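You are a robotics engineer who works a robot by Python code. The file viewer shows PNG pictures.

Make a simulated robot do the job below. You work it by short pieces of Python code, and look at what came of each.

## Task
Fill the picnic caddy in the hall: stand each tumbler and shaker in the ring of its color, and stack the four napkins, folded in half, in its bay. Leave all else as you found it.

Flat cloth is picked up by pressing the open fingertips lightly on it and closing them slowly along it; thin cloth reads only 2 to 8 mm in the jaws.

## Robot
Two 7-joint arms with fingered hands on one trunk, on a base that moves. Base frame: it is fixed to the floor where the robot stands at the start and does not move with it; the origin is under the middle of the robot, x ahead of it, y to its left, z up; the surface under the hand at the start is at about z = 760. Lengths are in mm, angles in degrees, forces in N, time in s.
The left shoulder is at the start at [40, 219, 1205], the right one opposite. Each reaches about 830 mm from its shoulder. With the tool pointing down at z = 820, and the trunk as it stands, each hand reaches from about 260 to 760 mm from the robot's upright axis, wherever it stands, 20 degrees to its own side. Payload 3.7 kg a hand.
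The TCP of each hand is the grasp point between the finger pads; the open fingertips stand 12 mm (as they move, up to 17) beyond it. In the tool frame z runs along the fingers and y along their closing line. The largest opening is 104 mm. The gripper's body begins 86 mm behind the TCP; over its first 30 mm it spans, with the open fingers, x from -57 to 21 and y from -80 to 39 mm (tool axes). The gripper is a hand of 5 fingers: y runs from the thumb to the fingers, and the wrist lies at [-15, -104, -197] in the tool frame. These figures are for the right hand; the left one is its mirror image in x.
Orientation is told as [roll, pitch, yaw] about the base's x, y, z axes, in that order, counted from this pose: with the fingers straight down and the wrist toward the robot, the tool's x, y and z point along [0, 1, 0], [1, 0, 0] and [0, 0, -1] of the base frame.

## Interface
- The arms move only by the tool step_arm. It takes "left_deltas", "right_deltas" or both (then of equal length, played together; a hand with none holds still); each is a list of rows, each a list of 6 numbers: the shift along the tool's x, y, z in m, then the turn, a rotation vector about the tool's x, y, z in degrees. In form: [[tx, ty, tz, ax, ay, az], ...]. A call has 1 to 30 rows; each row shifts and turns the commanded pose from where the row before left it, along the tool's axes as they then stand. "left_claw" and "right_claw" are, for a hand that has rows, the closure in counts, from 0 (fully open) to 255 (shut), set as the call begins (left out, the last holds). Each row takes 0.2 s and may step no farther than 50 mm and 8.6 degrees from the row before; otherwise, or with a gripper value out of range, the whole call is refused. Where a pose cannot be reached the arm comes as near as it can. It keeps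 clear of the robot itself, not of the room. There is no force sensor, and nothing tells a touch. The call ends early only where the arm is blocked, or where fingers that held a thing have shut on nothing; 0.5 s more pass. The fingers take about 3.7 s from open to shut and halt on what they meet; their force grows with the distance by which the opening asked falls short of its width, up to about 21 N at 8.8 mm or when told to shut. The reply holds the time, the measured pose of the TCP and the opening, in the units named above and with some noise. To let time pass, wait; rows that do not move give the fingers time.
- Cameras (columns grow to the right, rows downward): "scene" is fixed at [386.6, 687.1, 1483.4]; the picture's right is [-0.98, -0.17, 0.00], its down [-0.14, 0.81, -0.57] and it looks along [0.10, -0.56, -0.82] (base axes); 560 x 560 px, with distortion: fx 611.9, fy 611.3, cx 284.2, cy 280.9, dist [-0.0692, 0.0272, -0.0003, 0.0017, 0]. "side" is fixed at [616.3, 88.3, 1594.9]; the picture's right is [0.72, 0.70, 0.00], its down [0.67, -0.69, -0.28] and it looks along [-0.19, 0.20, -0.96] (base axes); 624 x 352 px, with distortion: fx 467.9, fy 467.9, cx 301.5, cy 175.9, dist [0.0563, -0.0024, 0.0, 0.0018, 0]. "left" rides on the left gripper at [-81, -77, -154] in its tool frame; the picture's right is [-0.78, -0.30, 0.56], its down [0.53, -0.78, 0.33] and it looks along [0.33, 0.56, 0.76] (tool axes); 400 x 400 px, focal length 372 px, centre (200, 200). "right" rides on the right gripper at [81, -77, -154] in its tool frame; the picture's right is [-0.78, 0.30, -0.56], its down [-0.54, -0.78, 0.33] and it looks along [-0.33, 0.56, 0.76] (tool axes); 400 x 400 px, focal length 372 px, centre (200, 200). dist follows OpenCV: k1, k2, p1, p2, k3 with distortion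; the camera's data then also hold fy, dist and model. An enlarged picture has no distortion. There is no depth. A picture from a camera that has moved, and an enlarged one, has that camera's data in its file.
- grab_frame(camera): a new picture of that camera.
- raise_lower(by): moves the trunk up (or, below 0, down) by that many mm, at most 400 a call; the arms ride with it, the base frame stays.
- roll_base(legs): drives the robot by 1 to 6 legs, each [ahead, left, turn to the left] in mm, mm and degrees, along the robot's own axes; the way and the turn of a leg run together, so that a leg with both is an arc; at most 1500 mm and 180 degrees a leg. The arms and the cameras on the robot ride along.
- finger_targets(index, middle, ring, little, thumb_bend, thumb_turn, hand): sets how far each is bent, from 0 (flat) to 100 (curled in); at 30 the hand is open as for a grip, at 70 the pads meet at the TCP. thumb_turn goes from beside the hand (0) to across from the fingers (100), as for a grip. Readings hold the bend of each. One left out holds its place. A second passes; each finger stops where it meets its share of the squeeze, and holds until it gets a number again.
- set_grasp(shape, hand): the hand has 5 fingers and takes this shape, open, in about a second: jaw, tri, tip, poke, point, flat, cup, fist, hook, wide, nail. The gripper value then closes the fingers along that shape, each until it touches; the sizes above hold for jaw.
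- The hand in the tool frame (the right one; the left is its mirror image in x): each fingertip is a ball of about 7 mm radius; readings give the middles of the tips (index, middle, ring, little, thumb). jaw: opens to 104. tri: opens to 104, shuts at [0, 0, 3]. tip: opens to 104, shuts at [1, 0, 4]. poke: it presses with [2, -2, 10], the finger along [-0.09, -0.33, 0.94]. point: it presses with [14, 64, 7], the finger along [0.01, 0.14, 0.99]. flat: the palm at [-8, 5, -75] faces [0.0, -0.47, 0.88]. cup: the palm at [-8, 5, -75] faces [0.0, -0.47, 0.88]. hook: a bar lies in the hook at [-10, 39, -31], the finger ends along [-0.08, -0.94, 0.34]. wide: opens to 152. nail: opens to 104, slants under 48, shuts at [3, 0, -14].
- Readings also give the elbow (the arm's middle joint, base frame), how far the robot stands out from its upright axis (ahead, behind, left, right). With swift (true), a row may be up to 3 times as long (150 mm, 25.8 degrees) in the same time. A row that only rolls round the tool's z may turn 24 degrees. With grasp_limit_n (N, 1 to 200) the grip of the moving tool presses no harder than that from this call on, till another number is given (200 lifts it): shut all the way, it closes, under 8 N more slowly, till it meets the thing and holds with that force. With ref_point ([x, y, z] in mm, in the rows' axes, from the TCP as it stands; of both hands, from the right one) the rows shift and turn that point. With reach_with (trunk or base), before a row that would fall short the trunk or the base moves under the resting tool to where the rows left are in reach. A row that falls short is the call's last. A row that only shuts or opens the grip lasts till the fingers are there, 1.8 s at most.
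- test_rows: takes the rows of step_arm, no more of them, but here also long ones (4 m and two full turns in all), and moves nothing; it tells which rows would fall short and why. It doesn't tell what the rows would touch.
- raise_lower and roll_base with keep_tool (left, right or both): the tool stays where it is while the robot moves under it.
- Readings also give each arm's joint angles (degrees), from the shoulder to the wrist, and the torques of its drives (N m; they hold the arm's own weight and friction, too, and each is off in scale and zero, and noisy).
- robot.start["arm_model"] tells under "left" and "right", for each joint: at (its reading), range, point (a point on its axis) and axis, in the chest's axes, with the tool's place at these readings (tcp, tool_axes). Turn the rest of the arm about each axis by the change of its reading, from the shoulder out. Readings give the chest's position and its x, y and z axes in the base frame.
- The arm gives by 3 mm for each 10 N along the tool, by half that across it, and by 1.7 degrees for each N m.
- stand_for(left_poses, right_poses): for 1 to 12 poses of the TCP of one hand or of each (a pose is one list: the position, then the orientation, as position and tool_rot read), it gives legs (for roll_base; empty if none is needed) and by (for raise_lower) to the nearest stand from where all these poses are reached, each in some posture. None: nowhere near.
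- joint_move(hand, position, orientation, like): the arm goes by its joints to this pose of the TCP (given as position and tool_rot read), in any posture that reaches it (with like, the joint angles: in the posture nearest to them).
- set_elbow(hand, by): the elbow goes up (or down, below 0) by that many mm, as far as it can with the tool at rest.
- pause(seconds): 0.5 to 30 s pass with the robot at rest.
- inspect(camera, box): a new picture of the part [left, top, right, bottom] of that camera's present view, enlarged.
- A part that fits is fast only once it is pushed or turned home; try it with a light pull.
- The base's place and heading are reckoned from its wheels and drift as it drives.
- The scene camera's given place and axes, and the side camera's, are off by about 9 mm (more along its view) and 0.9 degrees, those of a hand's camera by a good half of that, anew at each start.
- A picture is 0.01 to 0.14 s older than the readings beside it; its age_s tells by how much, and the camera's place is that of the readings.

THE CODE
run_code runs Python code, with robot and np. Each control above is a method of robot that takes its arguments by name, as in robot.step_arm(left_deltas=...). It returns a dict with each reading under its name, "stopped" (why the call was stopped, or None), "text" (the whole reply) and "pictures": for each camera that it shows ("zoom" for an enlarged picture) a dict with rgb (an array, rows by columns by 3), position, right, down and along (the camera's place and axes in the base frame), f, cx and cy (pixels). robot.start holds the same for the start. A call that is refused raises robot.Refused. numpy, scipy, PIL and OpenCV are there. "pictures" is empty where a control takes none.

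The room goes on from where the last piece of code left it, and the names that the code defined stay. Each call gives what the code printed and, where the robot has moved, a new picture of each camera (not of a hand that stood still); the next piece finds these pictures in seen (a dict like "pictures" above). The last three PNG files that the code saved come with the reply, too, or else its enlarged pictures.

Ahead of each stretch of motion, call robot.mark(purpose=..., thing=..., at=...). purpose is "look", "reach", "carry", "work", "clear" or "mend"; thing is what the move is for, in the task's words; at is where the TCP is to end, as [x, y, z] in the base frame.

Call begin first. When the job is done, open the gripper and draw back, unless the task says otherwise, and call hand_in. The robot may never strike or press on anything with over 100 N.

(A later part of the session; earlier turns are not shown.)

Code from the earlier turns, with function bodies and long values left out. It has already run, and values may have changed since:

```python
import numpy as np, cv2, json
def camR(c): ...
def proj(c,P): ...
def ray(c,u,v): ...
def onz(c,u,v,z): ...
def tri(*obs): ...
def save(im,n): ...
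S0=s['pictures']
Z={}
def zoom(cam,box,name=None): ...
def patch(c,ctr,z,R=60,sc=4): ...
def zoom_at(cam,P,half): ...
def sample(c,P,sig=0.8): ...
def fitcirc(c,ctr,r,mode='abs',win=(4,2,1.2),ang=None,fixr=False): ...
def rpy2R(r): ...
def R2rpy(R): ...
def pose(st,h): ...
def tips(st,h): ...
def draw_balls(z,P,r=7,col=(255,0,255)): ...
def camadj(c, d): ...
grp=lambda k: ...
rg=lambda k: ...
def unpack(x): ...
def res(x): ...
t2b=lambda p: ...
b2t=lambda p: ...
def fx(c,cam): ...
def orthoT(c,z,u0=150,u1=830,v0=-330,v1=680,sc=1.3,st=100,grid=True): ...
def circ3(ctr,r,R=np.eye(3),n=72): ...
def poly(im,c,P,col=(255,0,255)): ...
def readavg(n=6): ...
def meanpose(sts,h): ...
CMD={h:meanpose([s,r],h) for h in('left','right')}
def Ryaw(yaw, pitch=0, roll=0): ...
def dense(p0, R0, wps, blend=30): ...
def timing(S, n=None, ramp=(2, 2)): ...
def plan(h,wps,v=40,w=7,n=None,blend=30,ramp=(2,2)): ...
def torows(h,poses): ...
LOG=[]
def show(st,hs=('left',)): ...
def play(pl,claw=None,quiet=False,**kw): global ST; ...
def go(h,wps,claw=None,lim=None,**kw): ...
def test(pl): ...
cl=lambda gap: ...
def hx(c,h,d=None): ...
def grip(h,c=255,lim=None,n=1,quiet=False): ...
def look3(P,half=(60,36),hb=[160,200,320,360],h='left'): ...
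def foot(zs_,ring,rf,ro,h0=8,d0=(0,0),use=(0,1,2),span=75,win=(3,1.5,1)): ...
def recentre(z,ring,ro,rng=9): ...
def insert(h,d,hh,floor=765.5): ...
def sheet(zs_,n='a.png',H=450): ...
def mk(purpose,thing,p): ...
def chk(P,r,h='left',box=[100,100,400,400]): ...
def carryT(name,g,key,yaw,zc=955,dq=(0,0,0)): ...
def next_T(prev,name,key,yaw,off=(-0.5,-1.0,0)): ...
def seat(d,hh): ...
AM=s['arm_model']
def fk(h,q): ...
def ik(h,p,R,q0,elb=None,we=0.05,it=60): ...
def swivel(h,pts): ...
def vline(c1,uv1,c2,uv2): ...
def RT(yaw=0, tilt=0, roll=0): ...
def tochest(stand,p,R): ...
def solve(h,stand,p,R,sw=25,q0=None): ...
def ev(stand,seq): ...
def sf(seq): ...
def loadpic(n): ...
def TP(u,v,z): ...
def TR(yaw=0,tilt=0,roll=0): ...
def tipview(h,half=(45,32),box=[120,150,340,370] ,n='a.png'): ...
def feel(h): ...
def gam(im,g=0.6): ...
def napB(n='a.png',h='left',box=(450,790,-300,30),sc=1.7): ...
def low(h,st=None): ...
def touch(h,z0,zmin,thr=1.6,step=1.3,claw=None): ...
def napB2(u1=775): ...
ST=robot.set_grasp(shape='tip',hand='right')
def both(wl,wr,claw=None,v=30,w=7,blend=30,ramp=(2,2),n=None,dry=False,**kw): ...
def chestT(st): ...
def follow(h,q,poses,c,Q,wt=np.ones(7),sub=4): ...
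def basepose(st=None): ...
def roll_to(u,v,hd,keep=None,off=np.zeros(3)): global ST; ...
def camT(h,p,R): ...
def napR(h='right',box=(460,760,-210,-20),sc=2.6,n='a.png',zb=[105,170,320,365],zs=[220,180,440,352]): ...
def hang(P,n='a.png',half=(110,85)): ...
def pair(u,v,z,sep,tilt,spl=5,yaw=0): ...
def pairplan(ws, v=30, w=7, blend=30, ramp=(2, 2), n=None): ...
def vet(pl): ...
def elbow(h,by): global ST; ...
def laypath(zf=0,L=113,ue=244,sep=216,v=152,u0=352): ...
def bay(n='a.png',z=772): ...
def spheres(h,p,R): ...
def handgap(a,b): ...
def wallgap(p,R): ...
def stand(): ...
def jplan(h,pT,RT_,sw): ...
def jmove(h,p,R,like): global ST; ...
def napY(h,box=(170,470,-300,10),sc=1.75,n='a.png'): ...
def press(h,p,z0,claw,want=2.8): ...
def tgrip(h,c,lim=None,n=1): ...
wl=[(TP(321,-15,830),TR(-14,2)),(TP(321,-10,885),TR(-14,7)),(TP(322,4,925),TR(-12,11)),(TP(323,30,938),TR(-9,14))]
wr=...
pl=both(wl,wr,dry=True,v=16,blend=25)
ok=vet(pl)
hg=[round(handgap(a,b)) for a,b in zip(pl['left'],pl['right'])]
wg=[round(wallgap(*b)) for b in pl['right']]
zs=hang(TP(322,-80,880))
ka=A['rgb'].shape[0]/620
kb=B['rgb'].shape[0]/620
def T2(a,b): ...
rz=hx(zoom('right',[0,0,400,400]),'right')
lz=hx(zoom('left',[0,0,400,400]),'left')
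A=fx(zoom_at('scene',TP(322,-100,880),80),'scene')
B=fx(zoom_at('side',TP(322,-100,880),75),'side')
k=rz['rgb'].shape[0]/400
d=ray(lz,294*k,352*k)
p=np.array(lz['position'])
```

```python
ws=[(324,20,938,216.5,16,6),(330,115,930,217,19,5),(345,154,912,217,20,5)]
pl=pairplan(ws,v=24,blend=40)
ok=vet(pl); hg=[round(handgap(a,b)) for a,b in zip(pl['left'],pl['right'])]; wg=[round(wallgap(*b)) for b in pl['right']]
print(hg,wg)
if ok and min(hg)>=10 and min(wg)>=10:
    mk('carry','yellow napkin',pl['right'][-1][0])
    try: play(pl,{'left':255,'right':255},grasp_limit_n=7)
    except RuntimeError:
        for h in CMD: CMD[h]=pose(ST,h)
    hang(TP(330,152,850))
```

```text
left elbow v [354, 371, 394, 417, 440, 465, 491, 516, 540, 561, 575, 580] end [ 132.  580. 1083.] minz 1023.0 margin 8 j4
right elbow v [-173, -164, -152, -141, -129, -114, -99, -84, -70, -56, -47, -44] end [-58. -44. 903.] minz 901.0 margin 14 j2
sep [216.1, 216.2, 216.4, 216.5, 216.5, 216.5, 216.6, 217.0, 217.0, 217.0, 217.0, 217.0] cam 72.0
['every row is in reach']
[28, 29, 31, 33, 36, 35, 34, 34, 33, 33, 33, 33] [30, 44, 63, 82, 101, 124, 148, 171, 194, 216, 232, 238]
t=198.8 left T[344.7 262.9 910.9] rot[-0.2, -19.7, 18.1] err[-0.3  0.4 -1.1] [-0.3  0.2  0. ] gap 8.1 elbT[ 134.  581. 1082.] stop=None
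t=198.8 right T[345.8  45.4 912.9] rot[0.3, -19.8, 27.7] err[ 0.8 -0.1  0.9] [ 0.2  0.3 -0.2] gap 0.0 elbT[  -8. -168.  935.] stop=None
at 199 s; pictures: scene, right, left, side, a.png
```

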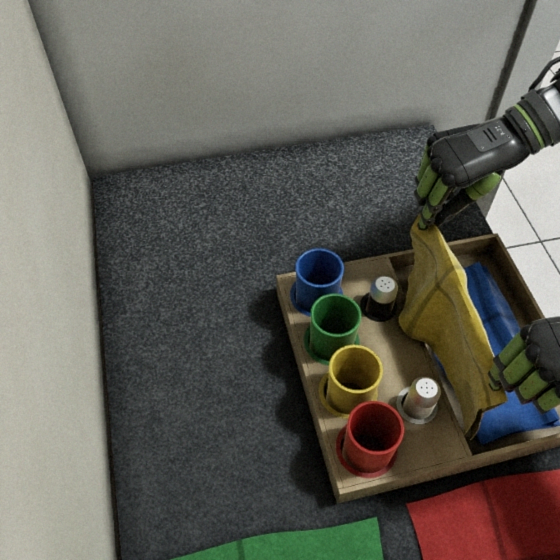

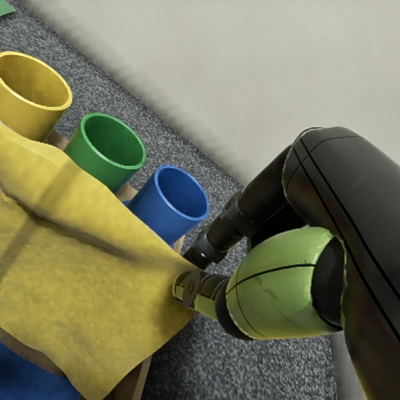

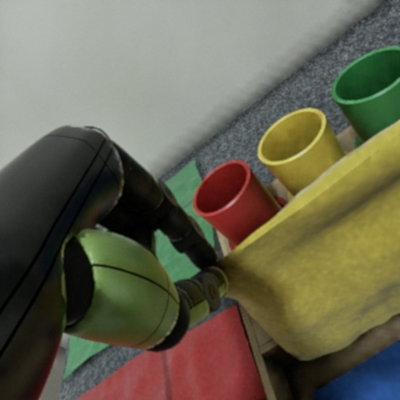

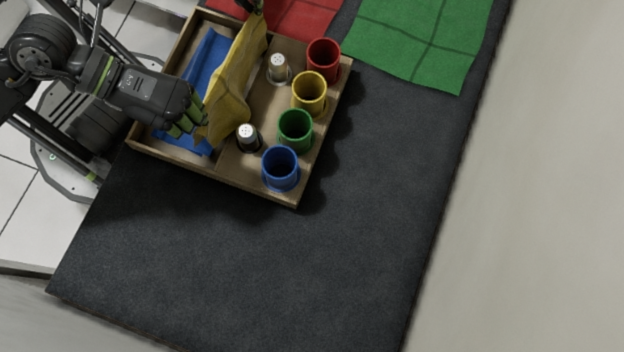

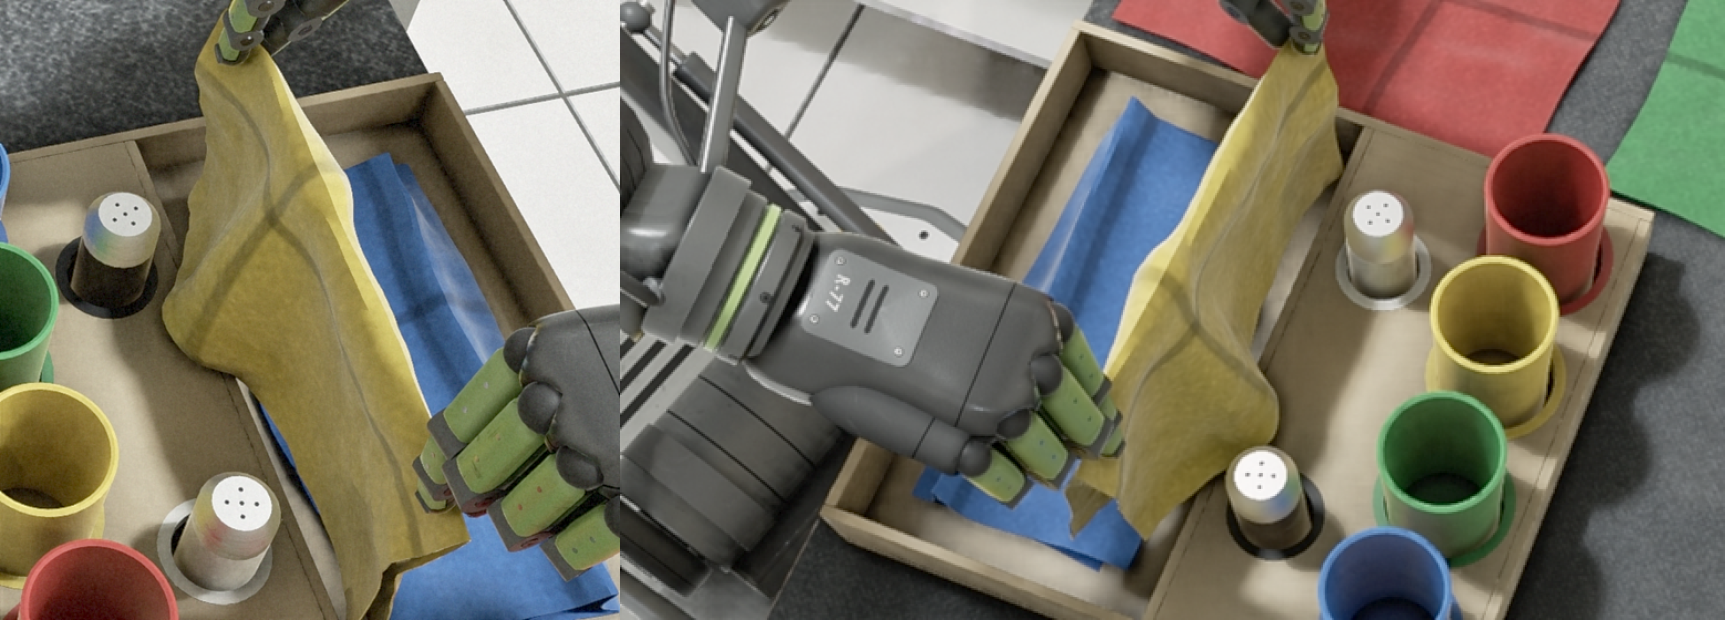

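```python
ws=[(346,154,893,217,20),(324,154,880,217,19),(284,154,843,217,15),(250,154,811,217,10),(239,154,798,217,8)]
pl=pairplan(ws,v=11,blend=15)
ok=vet(pl); hg=[round(handgap(a,b)) for a,b in zip(pl['left'],pl['right'])]; print(hg,len(hg))
print(ST['left_joint angles'],ST['right_joint angles'])
for s in LOG:
    if 130<s['time_s']<165: print(s['time_s'],b2t(s['left_position']).round(),b2t(s['left_elbow']).round(),b2t(s['right_position']).round(),b2t(s['right_elbow']).round())
```

```text
left elbow v [581, 580, 580, 580, 580, 580, 580, 580, 580, 579, 579, 578, 578, 577, 577, 576, 576] end [ 104.  576. 1041.] minz 1041.0 margin 9 j4
right elbow v [-168, -169, -170, -171, -173, -174, -175, -176, -177, -178, -179, -179, -180, -180, -181, -181, -182] end [ -93. -182.  910.] minz 910.0 margin 28 j4
sep [217.0, 217.0, 217.0, 217.0, 217.0, 217.0, 217.0, 217.0, 217.0, 217.0, 217.0, 217.0, 217.0, 217.0, 217.0, 217.0, 217.0] cam 73.0
['every row is in reach']
[33, 33, 33, 33, 33, 33, 32, 32, 32, 32, 31, 31, 30, 30, 29, 29, 29] 17
[40.4, 61.3, -70.2, 135.2, 0.2, -80.2, 85.6] [27.9, 12.5, -48.6, 113.0, -2.0, -73.7, 37.2]
131.0 [640.  47. 798.] [322. 270. 980.] [ 514. -132.  781.] [ 147. -197.  947.]
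131.8 [640.  47. 798.] [322. 270. 980.] [ 513. -132.  778.] [ 146. -197.  946.]
132.2 [640.  47. 798.] [322. 270. 980.] [ 513. -132.  777.] [ 146. -197.  946.]
132.6 [640.  47. 798.] [322. 270. 980.] [ 513. -132.  775.] [ 146. -197.  946.]
133.2 [640.  47. 798.] [322. 270. 980.] [ 513. -132.  774.] [ 145. -196.  945.]
133.7 [640.  47. 798.] [322. 270. 980.] [ 513. -132.  772.] [ 145. -195.  945.]
134.1 [640.  47. 798.] [322. 270. 980.] [ 513. -132.  772.] [ 145. -196.  945.]
136.3 [640.  47. 798.] [323. 268. 980.] [ 472. -129.  772.] [ 108. -207.  933.]
139.6 [640.  50. 796.] [327. 290. 978.] [ 604. -154.  772.] [ 208. -184.  984.]
140.3 [640.  50. 797.] [327. 290. 978.] [ 604. -155.  768.] [ 207. -182.  983.]
140.7 [640.  50. 797.] [327. 289. 978.] [ 605. -155.  768.] [ 207. -182.  983.]
141.3 [640.  50. 797.] [327. 289. 979.] [ 604. -155.  768.] [ 206. -183.  982.]
142.4 [640.  50. 797.] [327. 289. 979.] [ 604. -154.  767.] [ 206. -182.  982.]
143.3 [640.  50. 797.] [327. 289. 979.] [ 604. -154.  767.] [ 206. -182.  982.]
144.4 [640.  50. 797.] [327. 289. 979.] [ 604. -154.  768.] [ 206. -182.  982.]
147.1 [621.  62. 915.] [339. 317. 985.] [ 622. -149.  916.] [ 213. -213. 1007.]
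151.2 [ 589.  259. 1000.] [294. 497. 992.] [ 589.   43. 1001.] [ 240. -170. 1011.]
153.3 [ 434.  261. 1000.] [139. 498. 992.] [ 434.   44. 1001.] [  85. -169. 1011.]
155.8 [ 434.  261. 1000.] [119. 438. 947.] [ 434.   44. 1001.] [  85. -169. 1011.]
157.3 [ 434.  260. 1000.] [118. 439. 948.] [ 434.   44. 1001.] [ 60. -84. 967.]
159.9 [352. 260. 892.] [ -4. 471. 916.] [353.  43. 893.] [ -12. -173.  936.]
164.5 [244. 260. 785.] [-115.  480.  927.] [244.  44. 785.] [-105. -187.  911.]
at 199 s; pictures: scene, side
```

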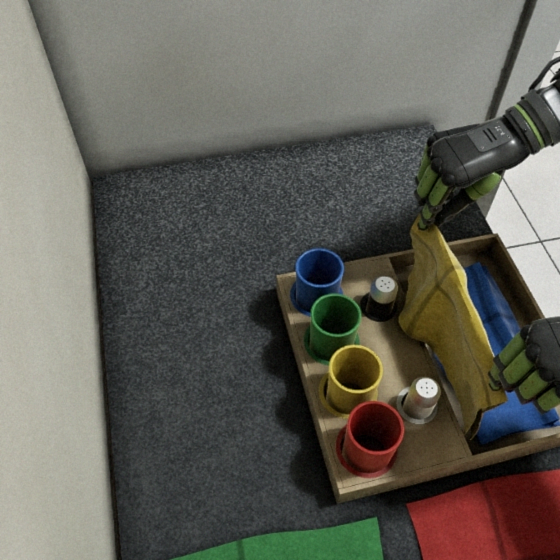

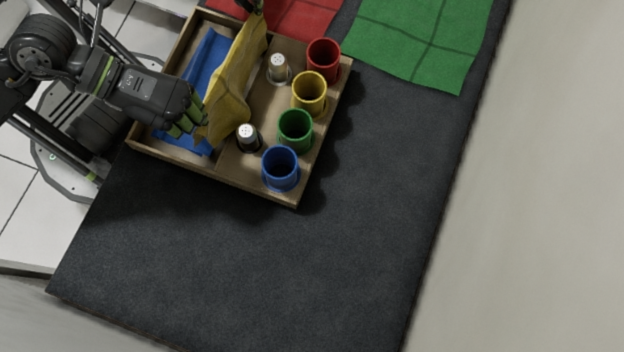

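```python
mk('carry','yellow napkin',pl['right'][-1][0])
try: play(pl,{'left':255,'right':255},grasp_limit_n=7)
except RuntimeError:
    for h in CMD: CMD[h]=pose(ST,h)
za,zc=bay('b.png',z=780); hang(TP(280,152,790))
```

```text
t=203.0 left T[238.3 262.4 796.9] rot[-0.1, -8.0, 18.1] err[-0.7 -0.1 -1.1] [-0.1 -0.   0.1] gap 8.1 elbT[ 102.  575. 1038.] stop=None
t=203.0 right T[239.6  45.8 799.3] rot[0.0, -7.9, 27.8] err[0.6 0.3 1.3] [-0.   0.1 -0.2] gap 0.0 elbT[ -94. -181.  911.] stop=None
at 203 s; pictures: scene, right, left, side, b.png, a.png
```

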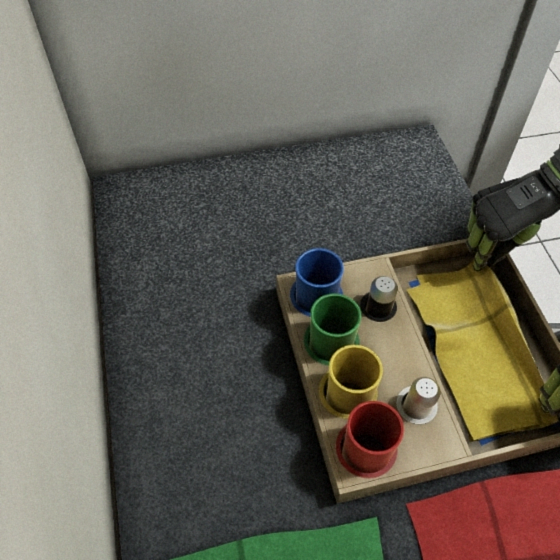

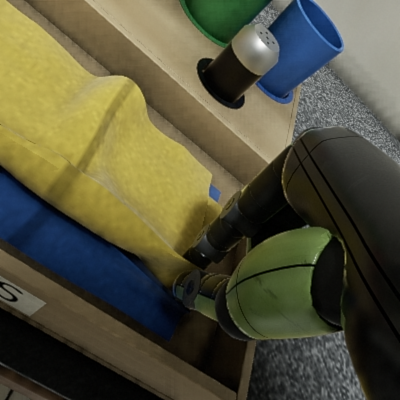

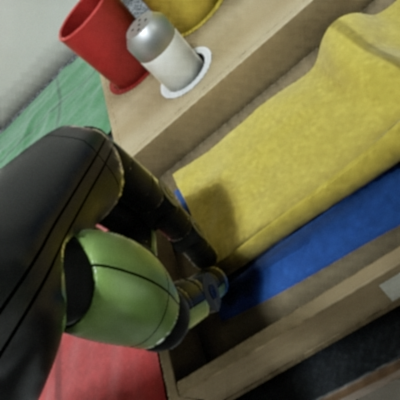

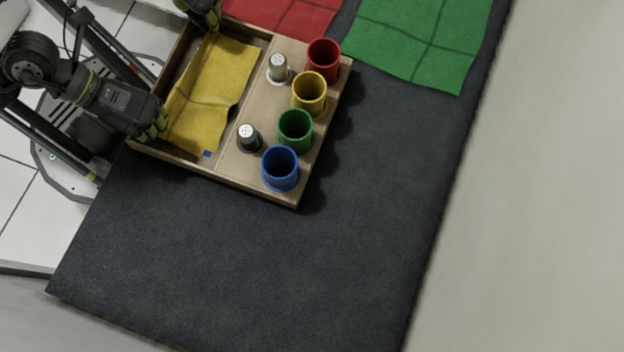

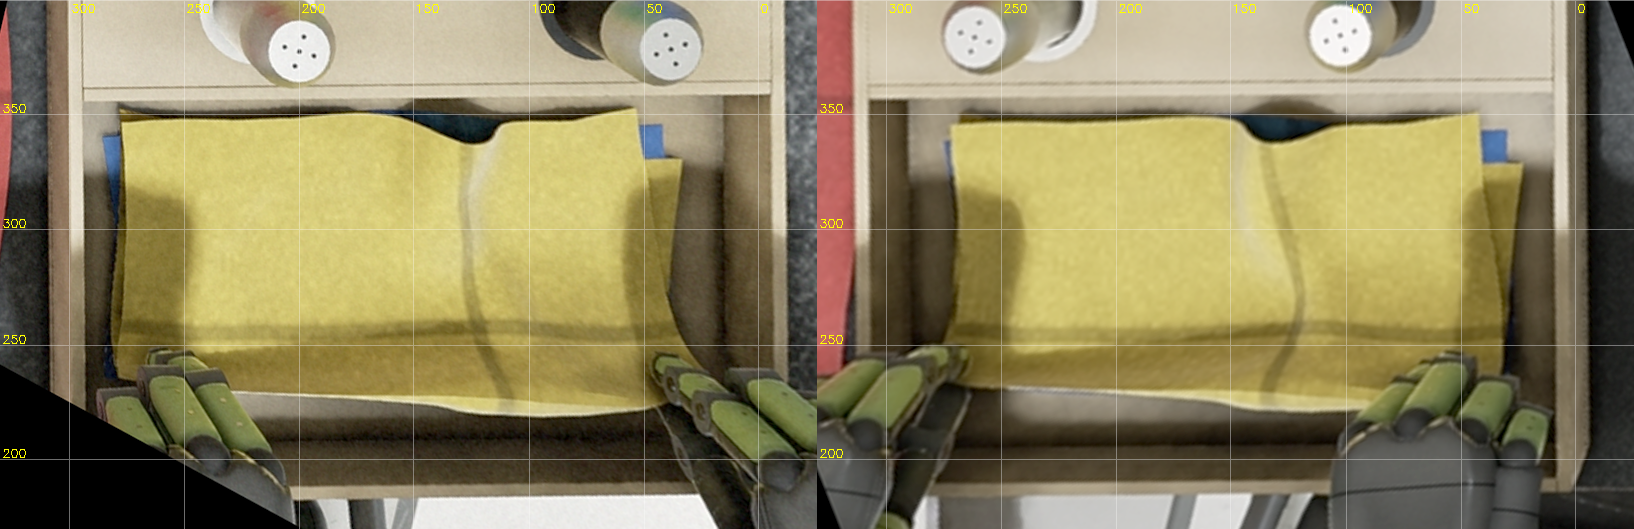

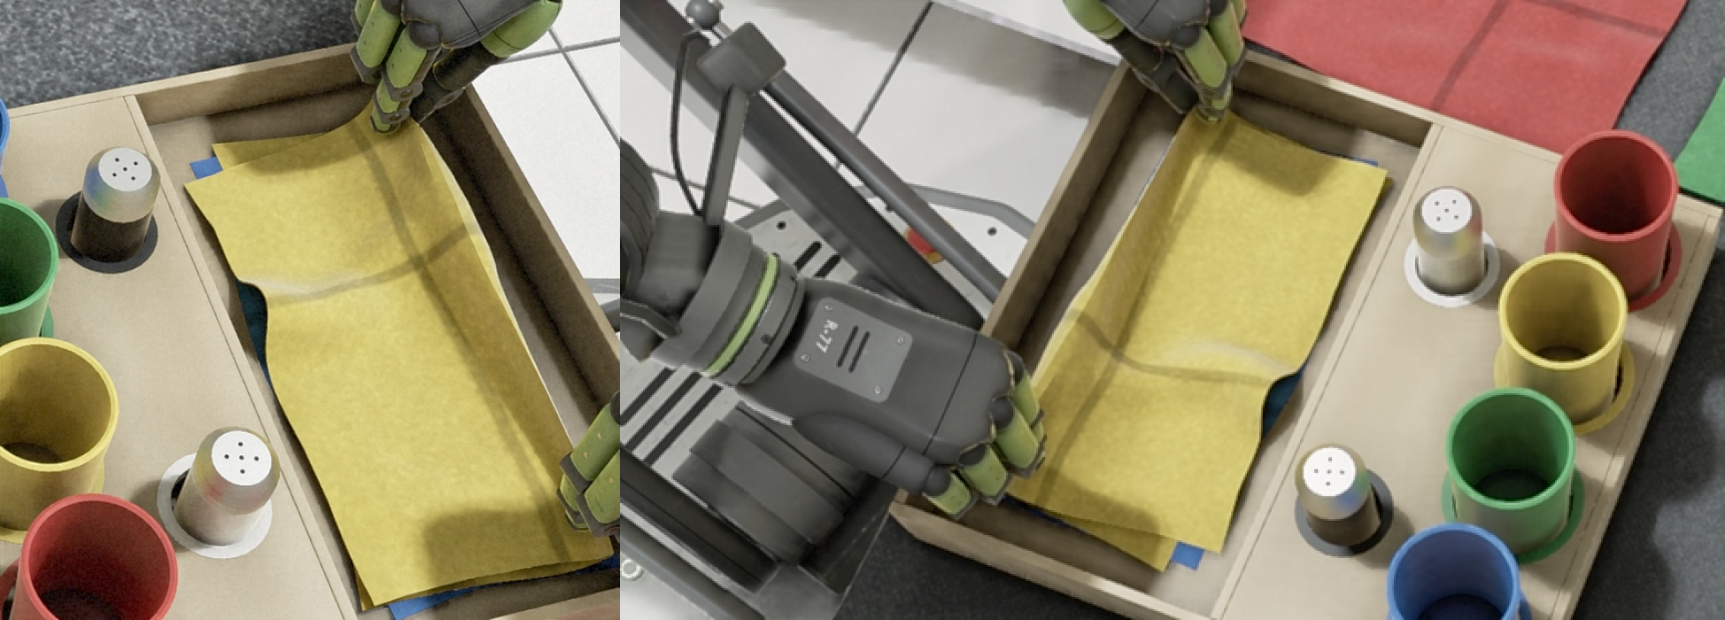

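```python
mk('clear','yellow napkin',TP(244,43,830))
try: play({h:[CMD[h]]*2 for h in CMD},{'left':cl(22),'right':cl(22)})
except RuntimeError: pass
print(ST['left_finger_gap'],ST['right_finger_gap'])
pl=pairplan([(240,154,808,221,8),(246,154,832,228,9)],v=11,blend=10,ramp=(1,1))
try: play(pl,{'left':cl(22),'right':cl(22)})
except RuntimeError:
    for h in CMD: CMD[h]=pose(ST,h)
za,zc=bay('b.png',z=775); hang(TP(280,152,790))
```

```text
t=204.4 left T[238.4 262.7 797. ] rot[0.0, -8.0, 18.1] err[-0.6  0.2 -1. ] [-0.  -0.   0.1] gap 24.0 elbT[ 102.  575. 1039.] stop=None
t=204.4 right T[239.6  45.7 799.5] rot[0.0, -7.9, 27.7] err[0.6 0.2 1.5] [-0.   0.1 -0.3] gap 24.6 elbT[ -94. -181.  911.] stop=None
24.0 24.6
t=205.8 left T[245.5 268.4 831.2] rot[-0.3, -8.8, 18.1] err[-0.5  0.4 -0.8] [-0.3  0.1  0.1] gap 24.0 elbT[ 104.  585. 1055.] stop=None
t=205.8 right T[246.4  40.7 832.8] rot[0.1, -8.9, 27.7] err[0.4 0.7 0.8] [ 0.   0.1 -0.3] gap 24.6 elbT[ -82. -183.  914.] stop=None
at 206 s; pictures: scene, right, left, side, b.png, a.png
```

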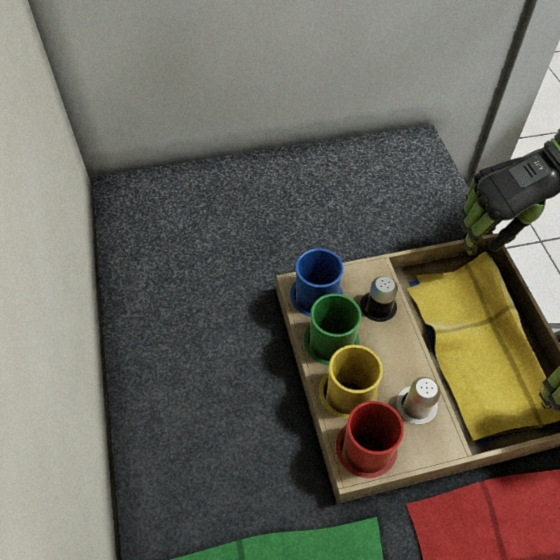

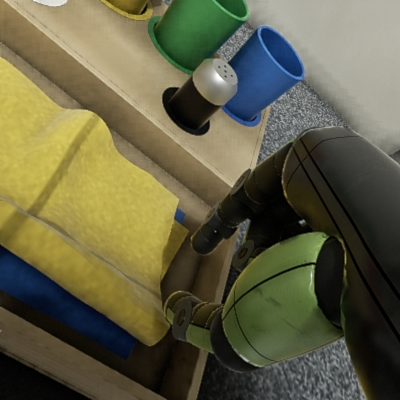

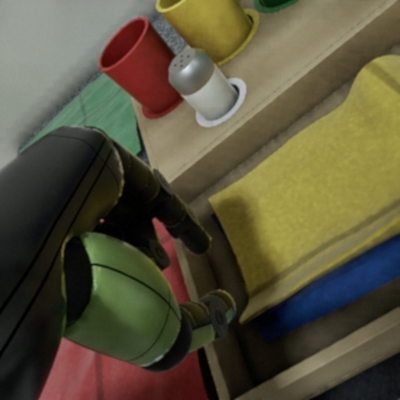

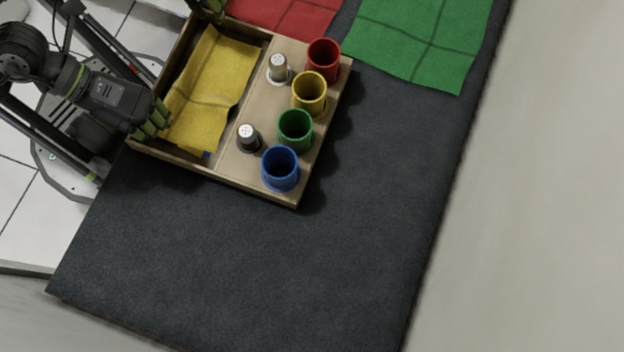

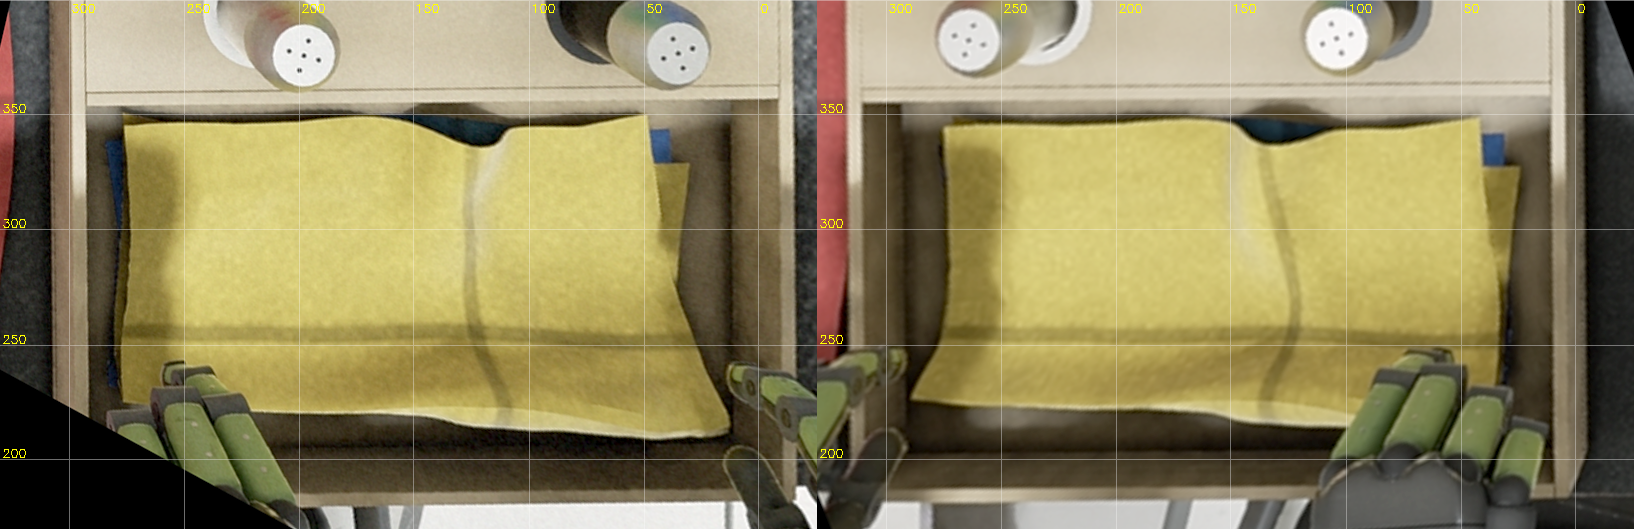

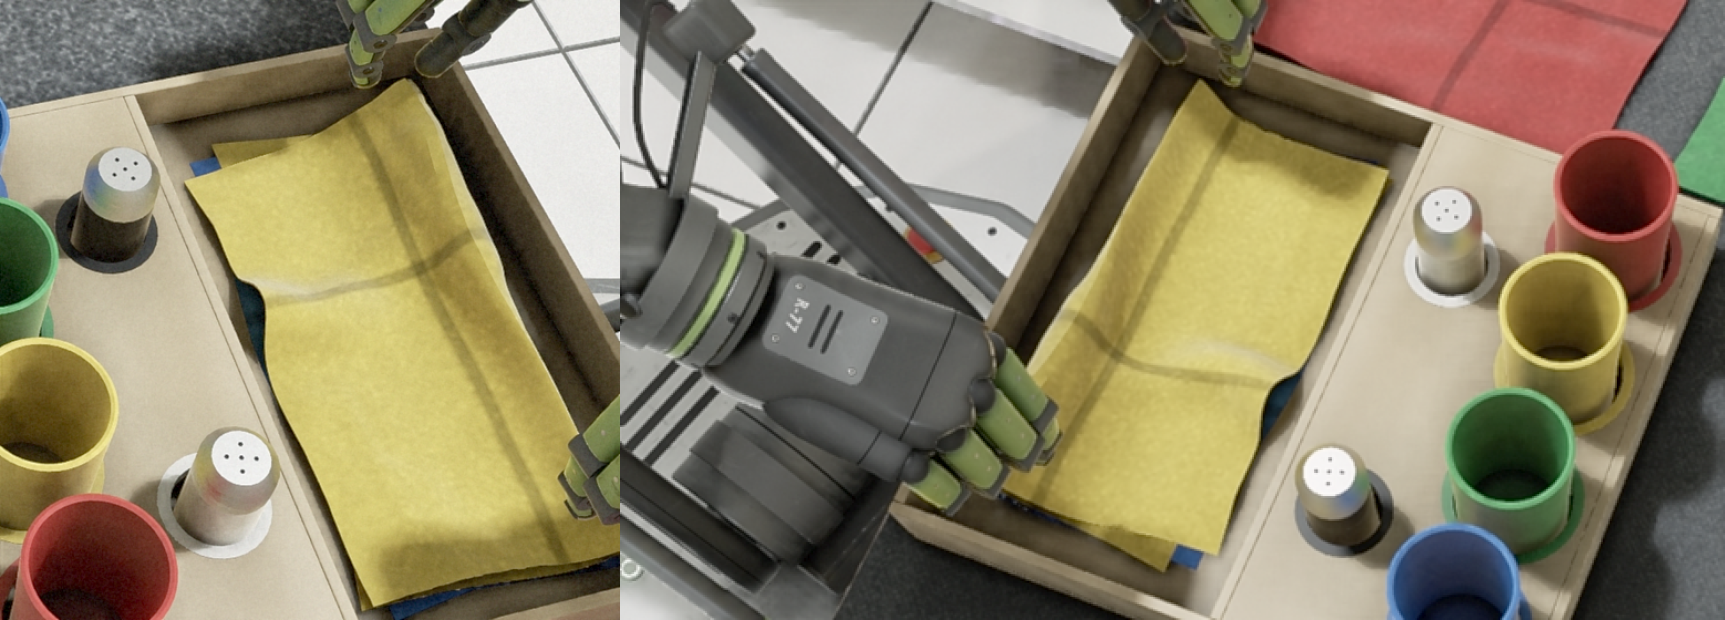

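```python
lz=hx(zoom('left',[180,170,400,390]),'left'); rz=hx(zoom('right',[0,160,220,380]),'right')
sheet([{'rgb':gam(lz['rgb'],.55)},{'rgb':gam(rz['rgb'],.55)}],'a.png',800)
A=fx(zoom('scene',[400,240,560,450]),'scene'); B=fx(zoom('side',[140,10,280,175]),'side')
sheet([{'rgb':gam(A['rgb'],.7)},{'rgb':gam(B['rgb'],.7)}],'b.png',900)
print(lz['rgb'].shape,A['rgb'].shape,B['rgb'].shape)
```

```text
(400, 400, 3) (560, 560, 3) (350, 624, 3)
at 206 s; pictures: a.png
```

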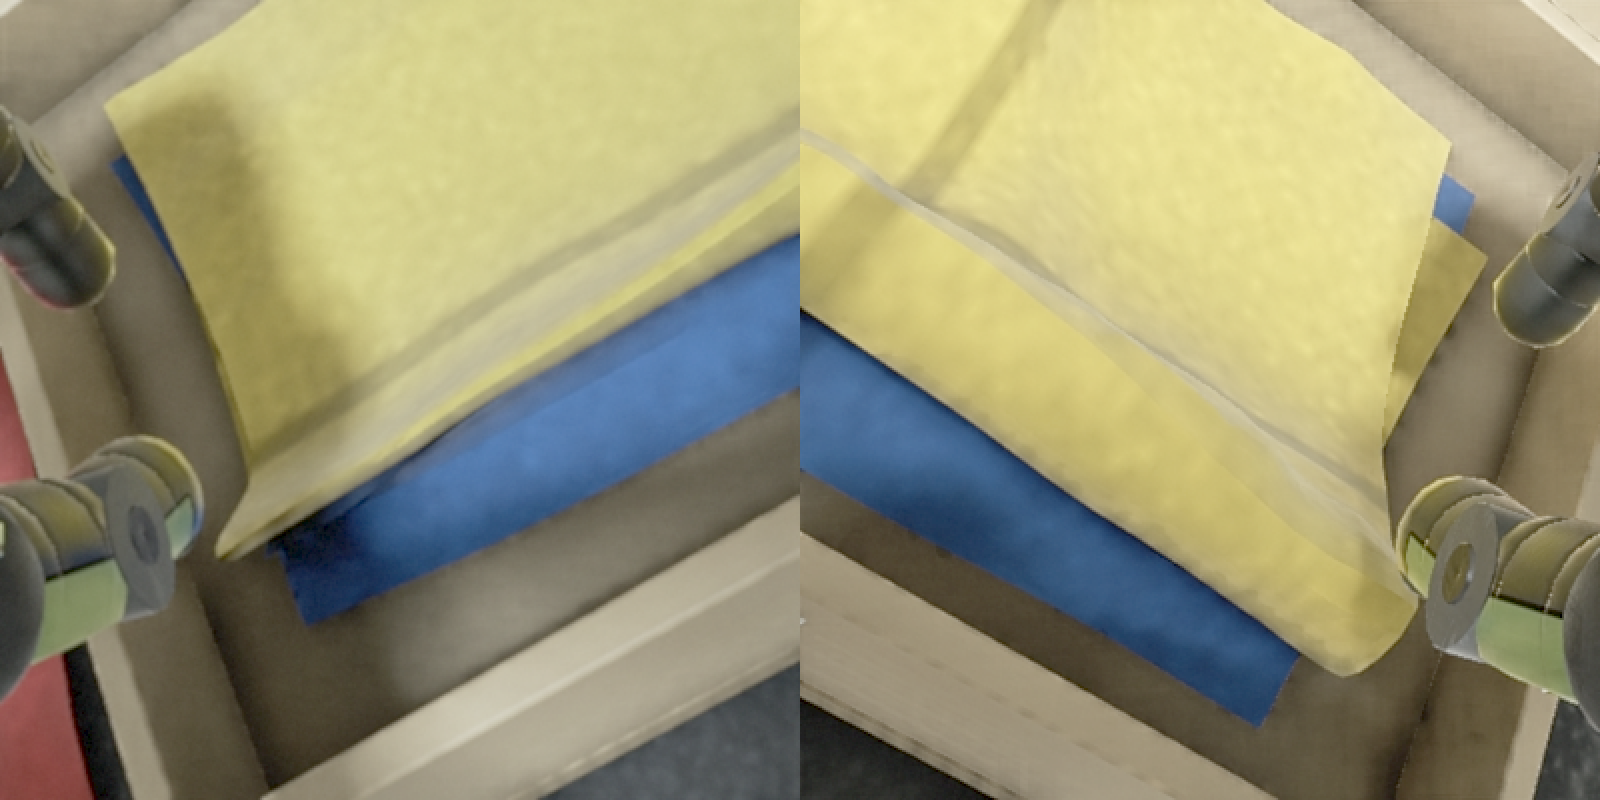

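```python
def P2(u,v,z,sep,tilt,spl=5,yaw=0,n=''):
    return [(n,'left',np.array([u,v+sep/2,z]),RT(yaw-spl,tilt)),(n,'right',np.array([u,v-sep/2,z]),RT(yaw+spl,tilt))]
seq=P2(322,452,766,212,-1,n='pinch')+P2(322,440,935,216,10,n='lift')+P2(212,154,930,216,12,n='hover')+P2(335,154,800,216,0,n='end')+[('sweep','right',np.array([330,168,787]),RT(10,5)),('sweep2','right',np.array([330,60,787]),RT(5,5))]
for s in [(-130,170,12),(-160,200,3),(-170,220,-3)]:
    ev(s,seq)
```

```text
stand (-130, 170, 12)
Traceback (most recent call last):
  File "code97", line 5, in <module>
    ev(s,seq)
    ~~^^^^^^^
  File "code33", line 22, in ev
    o=solve(h,stand,p,R); print(f" {n:8s}{h:6s} e{o['e']:.0f} d{o['dd']:.0f} mar{o['mar']:.0f}(j{o['j']}) sw{o['sw']:.0f} elb{o['elb'].round()} wr{o['wr'].round()} q{o['q'].round()}")
  File "code33", line 9, in solve
    pc_,Rc,c,Q=tochest(stand,p,R); sg=1 if h=='left' else -1
               ~~~~~~~^^^^^^^^^^^
  File "code33", line 5, in tochest
    bu,bv,hd,dz=stand; Q=Rot.from_euler('z',hd,degrees=True).as_matrix()
    ^^^^^^^^^^^
ValueError: not enough values to unpack (expected 4, got 3)
at 206 s; pictures: none, as the robot has not moved
```

```python
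print(stand())
for s in [(-130,170,12,0),(-160,200,3,0),(-170,220,-3,0)]:
    ev(s,seq)
```

```text
(np.float64(-134.09990891849088), np.float64(146.5467653278381), -14.0, 0)
stand (-130, 170, 12, 0)
 pinch   left   e0 d475 mar44(j2) sw25 elb[-63. 526. 928.] wr[ 435.  326. -239.] q[ 17.  21.  -4.  86.  31. -66. -16.]
 pinch   right  e0 d509 mar16(j2) sw25 elb[107.  54. 943.] wr[ 381.   72. -239.] q[ 31.  -7. -56.  75. -10. -81.  63.]
 lift    left   e0 d386 mar34(j6) sw25 elb[-55. 555. 946.] wr[398. 327. -93.] q[ 20.  26.   1. 109.  37. -81.  -6.]
 lift    right  e0 d424 mar12(j6) sw25 elb[129.  60. 960.] wr[342.  63. -93.] q[  36.   -7.  -53.   99.  -16. -103.   54.]
 hover   left   e0 d259 mar6(j4) sw25 elb[-51. 480. 913.] wr[ 225.   72. -103.] q[ 18.  15. -51. 138.  -6. -98.  37.]
 hover   right  e95 d168 mar0(j4) sw26 elb[ -67. -177.  920.] wr[ 203. -195. -156.] q[-13.  26. -21. 144. -11. -96.  36.]
 end     left   e0 d441 mar30(j2) sw25 elb[ -2. 447. 925.] wr[ 383.   35. -207.] q[ 25.   7. -45.  95.   5. -76.  30.]
 end     right  e0 d355 mar27(j4) sw24 elb[  -1. -131.  905.] wr[ 328. -223. -207.] q[  2.  20. -14. 117.   4. -79.  28.]
 sweep   right  e0 d388 mar35(j4) sw25 elb[ 40. -95. 906.] wr[ 332. -112. -230.] q[ 11.  16. -37. 109.  -8. -76.  43.]
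 sweep2  right  e0 d355 mar27(j4) sw24 elb[ -19. -134.  904.] wr[ 309. -207. -230.] q[ -2.  20. -18. 117.  -3. -72.  33.]
stand (-160, 200, 3, 0)
 pinch   left   e0 d460 mar45(j2) sw25 elb[-66. 547. 922.] wr[ 406.  358. -239.] q[ 11.  22.   2.  90.  29. -67. -11.]
 pinch   right  e0 d532 mar11(j2) sw25 elb[ 65.  75. 957.] wr[ 393.   99. -239.] q[ 34. -12. -56.  66.  -8. -74.  57.]
 lift    left   e0 d369 mar31(j4) sw25 elb[-52. 576. 941.] wr[370. 353. -93.] q[ 15.  28.   7. 113.  34. -82.  -2.]
 lift    right  e0 d448 mar12(j2) sw25 elb[ 85.  69. 971.] wr[356.  84. -93.] q[ 39. -11. -53.  93. -12. -95.  50.]
 hover   left   e0 d268 mar8(j4) sw25 elb[-30. 492. 914.] wr[ 239.   74. -103.] q[  18.   14.  -49.  136.  -10. -100.   41.]
 hover   right  e21 d214 mar0(j4) sw25 elb[ -93. -132.  910.] wr[ 236. -197. -113.] q[ -1.  23. -18. 144.   1. -93.  28.]
 end     left   e0 d445 mar31(j2) sw25 elb[ 10. 464. 926.] wr[ 400.   62. -207.] q[ 25.   8. -40.  94.   2. -77.  34.]
 end     right  e0 d405 mar39(j6) sw25 elb[ -20. -101.  913.] wr[ 387. -202. -207.] q[ 13.  18. -20. 105.   9. -76.  22.]
 sweep   right  e0 d426 mar35(j2) sw25 elb[  3. -63. 913.] wr[ 373.  -91. -230.] q[ 18.  12. -39.  99.  -2. -71.  35.]
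 sweep2  right  e0 d401 mar38(j4) sw24 elb[ -41. -102.  907.] wr[ 366. -188. -230.] q[  9.  18. -22. 106.   3. -69.  26.]
stand (-170, 220, -3, 0)
 pinch   left   e0 d444 mar45(j2) sw25 elb[-66. 559. 917.] wr[ 377.  379. -239.] q[  6.  22.   8.  94.  27. -67.  -9.]
 pinch   right  e0 d544 mar8(j2) sw25 elb[ 44.  89. 966.] wr[ 391.  119. -239.] q[ 36. -15. -57.  61.  -6. -70.  53.]
 lift    left   e0 d351 mar27(j4) sw25 elb[-48. 587. 935.] wr[342. 370. -93.] q[ 10.  28.  13. 117.  32. -83.   1.]
 lift    right  e0 d459 mar10(j2) sw25 elb[ 62.  76. 976.] wr[356. 100. -93.] q[ 39. -13. -54.  90. -10. -91.  47.]
 hover   left   e0 d267 mar8(j4) sw25 elb[-12. 500. 914.] wr[ 241.   79. -103.] q[  18.   15.  -48.  136.  -13. -103.   44.]
 hover   right  e0 d241 mar3(j4) sw25 elb[-109. -113.  910.] wr[ 255. -192. -103.] q[  5.  22. -19. 141.   6. -90.  24.]
 end     left   e0 d440 mar33(j2) sw25 elb[ 20. 475. 924.] wr[ 402.   84. -207.] q[ 24.  10. -38.  96.   1. -78.  37.]
 end     right  e0 d432 mar39(j2) sw25 elb[-31. -83. 920.] wr[ 416. -180. -207.] q[ 19.  16. -24.  98.  11. -74.  18.]
 sweep   right  e0 d446 mar32(j2) sw25 elb[-15. -44. 918.] wr[ 391.  -71. -230.] q[ 22.   9. -40.  94.   1. -68.  31.]
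 sweep2  right  e0 d426 mar39(j2) sw25 elb[-52. -82. 912.] wr[ 394. -169. -230.] q[ 15.  16. -26.  99.   7. -66.  21.]
at 206 s; pictures: none, as the robot has not moved
```

```python
S=fx(list(robot.grab_frame(camera='side')['pictures'].values())[0],'side')
s0=fx(S0['side'],'side')
im=np.vstack([cv2.resize(s0['rgb'][:150,:260],None,fx=4,fy=4,interpolation=cv2.INTER_CUBIC),cv2.resize(S['rgb'][:150,:260],None,fx=4,fy=4,interpolation=cv2.INTER_CUBIC)])
save(im,'a.png')
for px in [(0,0),(30,0),(100,0),(150,0),(195,0),(0,30),(0,60)]:
    print(px,[b2t(onz(S,*px,z))[:2].round().tolist() for z in (0,200,400,600,900)])
print([ (k,type(v)) for k,v in Z.items()][:40])
```

```text
(0, 0) [[-905.0, 501.0], [-717.0, 418.0], [-528.0, 335.0], [-340.0, 252.0], [-57.0, 127.0]]
(30, 0) [[-803.0, 544.0], [-627.0, 456.0], [-451.0, 367.0], [-276.0, 279.0], [-12.0, 146.0]]
(100, 0) [[-559.0, 646.0], [-414.0, 545.0], [-268.0, 444.0], [-123.0, 343.0], [94.0, 191.0]]
(150, 0) [[-380.0, 720.0], [-258.0, 609.0], [-135.0, 499.0], [-12.0, 388.0], [172.0, 223.0]]
(195, 0) [[-218.0, 786.0], [-116.0, 667.0], [-14.0, 548.0], [89.0, 429.0], [242.0, 251.0]]
(0, 30) [[-839.0, 387.0], [-659.0, 318.0], [-479.0, 249.0], [-298.0, 181.0], [-28.0, 78.0]]
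(0, 60) [[-774.0, 277.0], [-602.0, 222.0], [-430.0, 167.0], [-258.0, 112.0], [0.0, 30.0]]
[('sc_a', <class 'dict'>), ('si_a', <class 'dict'>), ('si_b', <class 'dict'>), ('a', <class 'dict'>), ('b', <class 'dict'>), ('c', <class 'dict'>), ('g0', <class 'dict'>)]
at 206 s; pictures: a.png
```

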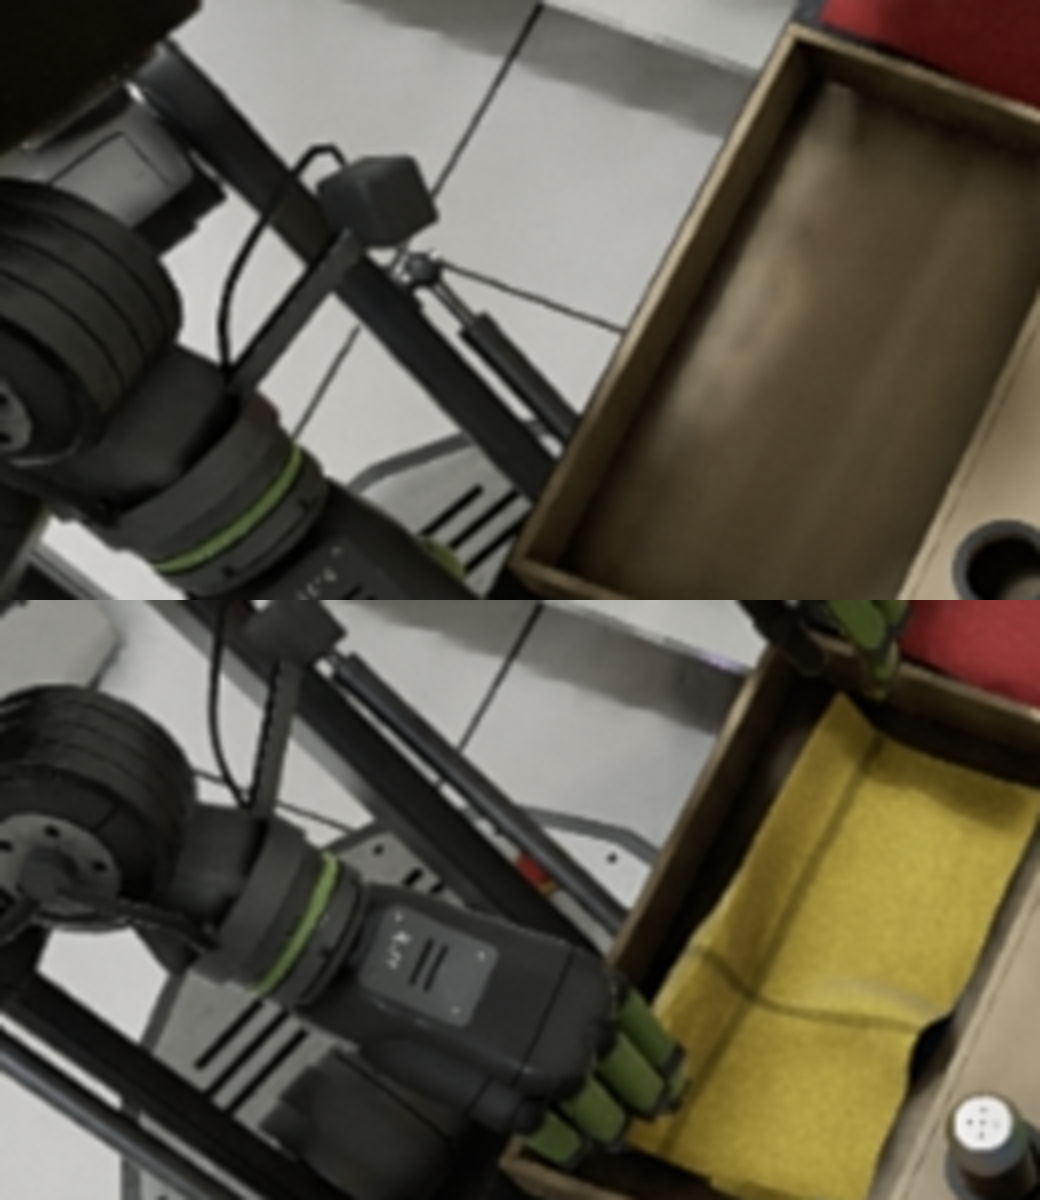

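```python
def ev2(stand,seq,sw):
    print('stand',stand)
    for n,h,p,R in seq:
        o=solve(h,stand,p,R,sw=sw[h]); print(f" {n:8s}{h:6s} e{o['e']:.0f} d{o['dd']:.0f} mar{o['mar']:.0f}(j{o['j']}) sw{o['sw']:.0f} elb{o['elb'].round()} q{o['q'].round()}")
seq=P2(322,452,766,212,-1,n='pinch')+P2(322,430,935,216,3,n='lift')+P2(232,154,928,216,0,n='hover')+P2(345,154,803,216,0,n='end')
for s in [(-150,170,5,0),(-155,175,8,0),(-150,180,2,0)]:
    ev2(s,seq,{'left':12,'right':32})
print(AM['left']['range'])
print('left swivel now',swivel('left',fk('left',ST['left_joint angles'])[2]),'right',swivel('right',fk('right',ST['right_joint angles'])[2]))
print([(s['time_s'],round(swivel('left',fk('left',s['left_joint angles'])[2])),round(swivel('right',fk('right',s['right_joint angles'])[2]))) for s in LOG[::6]])
```

```text
stand (-150, 170, 5, 0)
 pinch   left   e0 d469 mar38(j2) sw12 elb[-49. 485. 913.] q[ 14.  15.  13.  87.  26. -71. -25.]
 pinch   right  e0 d540 mar10(j2) sw32 elb[ 93.  59. 970.] q[ 38. -13. -63.  63.  -4. -75.  64.]
 lift    left   e0 d390 mar20(j6) sw12 elb[ -9. 510. 938.] q[ 23.  19.  12. 108.  28. -95. -12.]
 lift    right  e0 d463 mar13(j2) sw32 elb[126.  47. 996.] q[  46.  -10.  -56.   89.   -1. -100.   56.]
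 hover   left   e0 d296 mar6(j6) sw12 elb[-24. 409. 908.] q[  17.    3.  -32.  130.   -3. -109.   22.]
 hover   right  e0 d247 mar4(j4) sw32 elb[  13. -165.  931.] q[  16.   26.  -27.  140.   12. -109.   39.]
 end     left   e0 d442 mar25(j2) sw12 elb[-11. 405. 912.] q[ 20.   2. -29.  95.  -1. -76.  20.]
 end     right  e0 d401 mar38(j6) sw32 elb[  14. -146.  924.] q[ 16.  22. -28. 106.   9. -77.  32.]
stand (-155, 175, 8, 0)
 pinch   left   e0 d480 mar37(j2) sw12 elb[-52. 491. 918.] q[ 17.  14.   8.  84.  25. -70. -23.]
 pinch   right  e0 d531 mar14(j2) sw32 elb[ 97.  57. 964.] q[ 38.  -9. -60.  67.  -4. -77.  64.]
 lift    left   e0 d403 mar21(j6) sw12 elb[-14. 514. 943.] q[ 26.  17.   7. 105.  27. -94. -12.]
 lift    right  e0 d453 mar13(j6) sw32 elb[131.  48. 992.] q[  45.   -7.  -54.   92.   -1. -102.   56.]
 hover   left   e0 d313 mar8(j6) sw12 elb[-30. 410. 912.] q[  19.    1.  -35.  126.   -2. -107.   22.]
 hover   right  e0 d240 mar2(j4) sw32 elb[  10. -162.  930.] q[  13.   27.  -22.  142.   12. -109.   38.]
 end     left   e0 d458 mar22(j2) sw12 elb[-14. 404. 919.] q[ 22.  -1. -31.  91.  -1. -75.  20.]
 end     right  e0 d394 mar37(j4) sw32 elb[  12. -142.  923.] q[ 13.  24. -23. 107.   9. -77.  31.]
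stand (-150, 180, 2, 0)
 pinch   left   e0 d457 mar37(j2) sw12 elb[-50. 488. 909.] q[ 11.  14.  16.  91.  25. -72. -24.]
 pinch   right  e0 d542 mar9(j2) sw32 elb[ 85.  63. 972.] q[ 38. -14. -64.  62.  -3. -74.  63.]
 lift    left   e0 d376 mar19(j6) sw12 elb[ -6. 515. 932.] q[ 20.  19.  15. 111.  27. -96. -11.]
 lift    right  e0 d465 mar12(j2) sw32 elb[118.  50. 997.] q[ 46. -11. -56.  88.  -0. -99.  55.]
 hover   left   e0 d289 mar5(j6) sw12 elb[-17. 416. 906.] q[  16.    4.  -32.  131.   -4. -110.   24.]
 hover   right  e0 d256 mar6(j4) sw32 elb[   2. -159.  932.] q[  18.   25.  -28.  138.   13. -107.   37.]
 end     left   e0 d434 mar26(j2) sw12 elb[ -6. 413. 910.] q[ 18.   3. -27.  97.  -2. -77.  22.]
 end     right  e0 d409 mar39(j6) sw32 elb[   8. -138.  926.] q[ 18.  21. -30. 104.  10. -76.  30.]
[[-66.0, 170.0], [-23.0, 147.0], [-147.0, 147.0], [2.0, 144.0], [-164.0, 164.0], [-115.0, 115.0], [-172.0, 172.0]]
left swivel now 79.81882272080242 right 28.45607548523707
[(4.0, 39, 5), (16.9, 42, 5), (31.2, 13, 5), (45.5, 17, 5), (60.6, 21, 5), (74.4, 31, 5), (83.4, 26, 5), (90.0, 26, 5), (102.1, 25, 5), (107.6, 25, 5), (114.2, 28, 5), (126.2, 21, 18), (133.2, 21, 32), (140.7, 27, 32), (151.2, 45, 40), (166.0, 22, 29), (178.2, 51, 8), (189.3, 54, 16), (204.4, 78, 28)]
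at 206 s; pictures: none, as the robot has not moved
```

```python
SR=(-158,170,5)
def preturn(pT,yaw,s):
    s0_=stand(); a=np.radians(s0_[2]-s[2]); d=np.array(pT[:2])-s[:2]
    return np.r_[np.array([[np.cos(a),-np.sin(a)],[np.sin(a),np.cos(a)]])@d+s0_[:2],pT[2]],yaw+s0_[2]-s[2]
pl_,yl_=preturn([318,548,850],-5,np.array(SR)); print(pl_,yl_)
qL,path=jplan('left',pl_,RT(yl_,0),12)
print([round(handgap(x,CMD['right'])) for x in path])
sw=[(TP(290,130,830),TR(6,8)),(TP(327,172,812),TR(8,8)),(TP(329,168,787.5),TR(8,8)),(TP(330,150,787),TR(8,8)),(TP(330,62,786.5),TR(6,8)),(TP(325,52,810),TR(4,6))]
p1=plan('right',sw,v=14,blend=12)
print(len(p1),[round(handgap((TP(*pl_),TR(yl_,0)),b)) for b in p1]); vet({'right':p1})
```

```text
[439.03169545 348.98234538 850.        ] -24.0
goal e 0.0 margin 31 j6 sw 12 [ 18.  16.  12.  98.  25. -84. -18.] [ 84. 416. 923.]
  tcp [245. 267. 832.] elb [ 105.  584. 1055.] wr [ 113.  294. 1011.]
  tcp [308. 252. 853.] elb [ 112.  558. 1027.] wr [ 167.  270. 1026.]
  tcp [362. 250. 876.] elb [ 115.  531. 1001.] wr [ 220.  261. 1049.]
  tcp [404. 263. 893.] elb [114. 502. 978.] wr [ 269.  271. 1072.]
  tcp [432. 287. 897.] elb [109. 472. 957.] wr [ 311.  301. 1085.]
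  tcp [446. 316. 883.] elb [100. 442. 939.] wr [ 341.  347. 1079.]
  tcp [443. 343. 851.] elb [ 88. 410. 924.] wr [ 354.  400. 1048.]
[39, 36, 73, 121, 166, 204, 233]
24 [230, 220, 207, 195, 182, 170, 158, 145, 134, 124, 113, 105, 105, 112, 119, 126, 134, 143, 152, 162, 171, 174, 172, 172]
right elbow v [-180, -171, -160, -149, -138, -127, -117, -106, -97, -89, -81, -73, -71, -75, -86, -96, -106, -116, -126, -135, -145, -150, -152, -152] end [ -19. -152.  926.] minz 911.0 margin 18 j2
['every row is in reach']
at 206 s; pictures: scene, side
```

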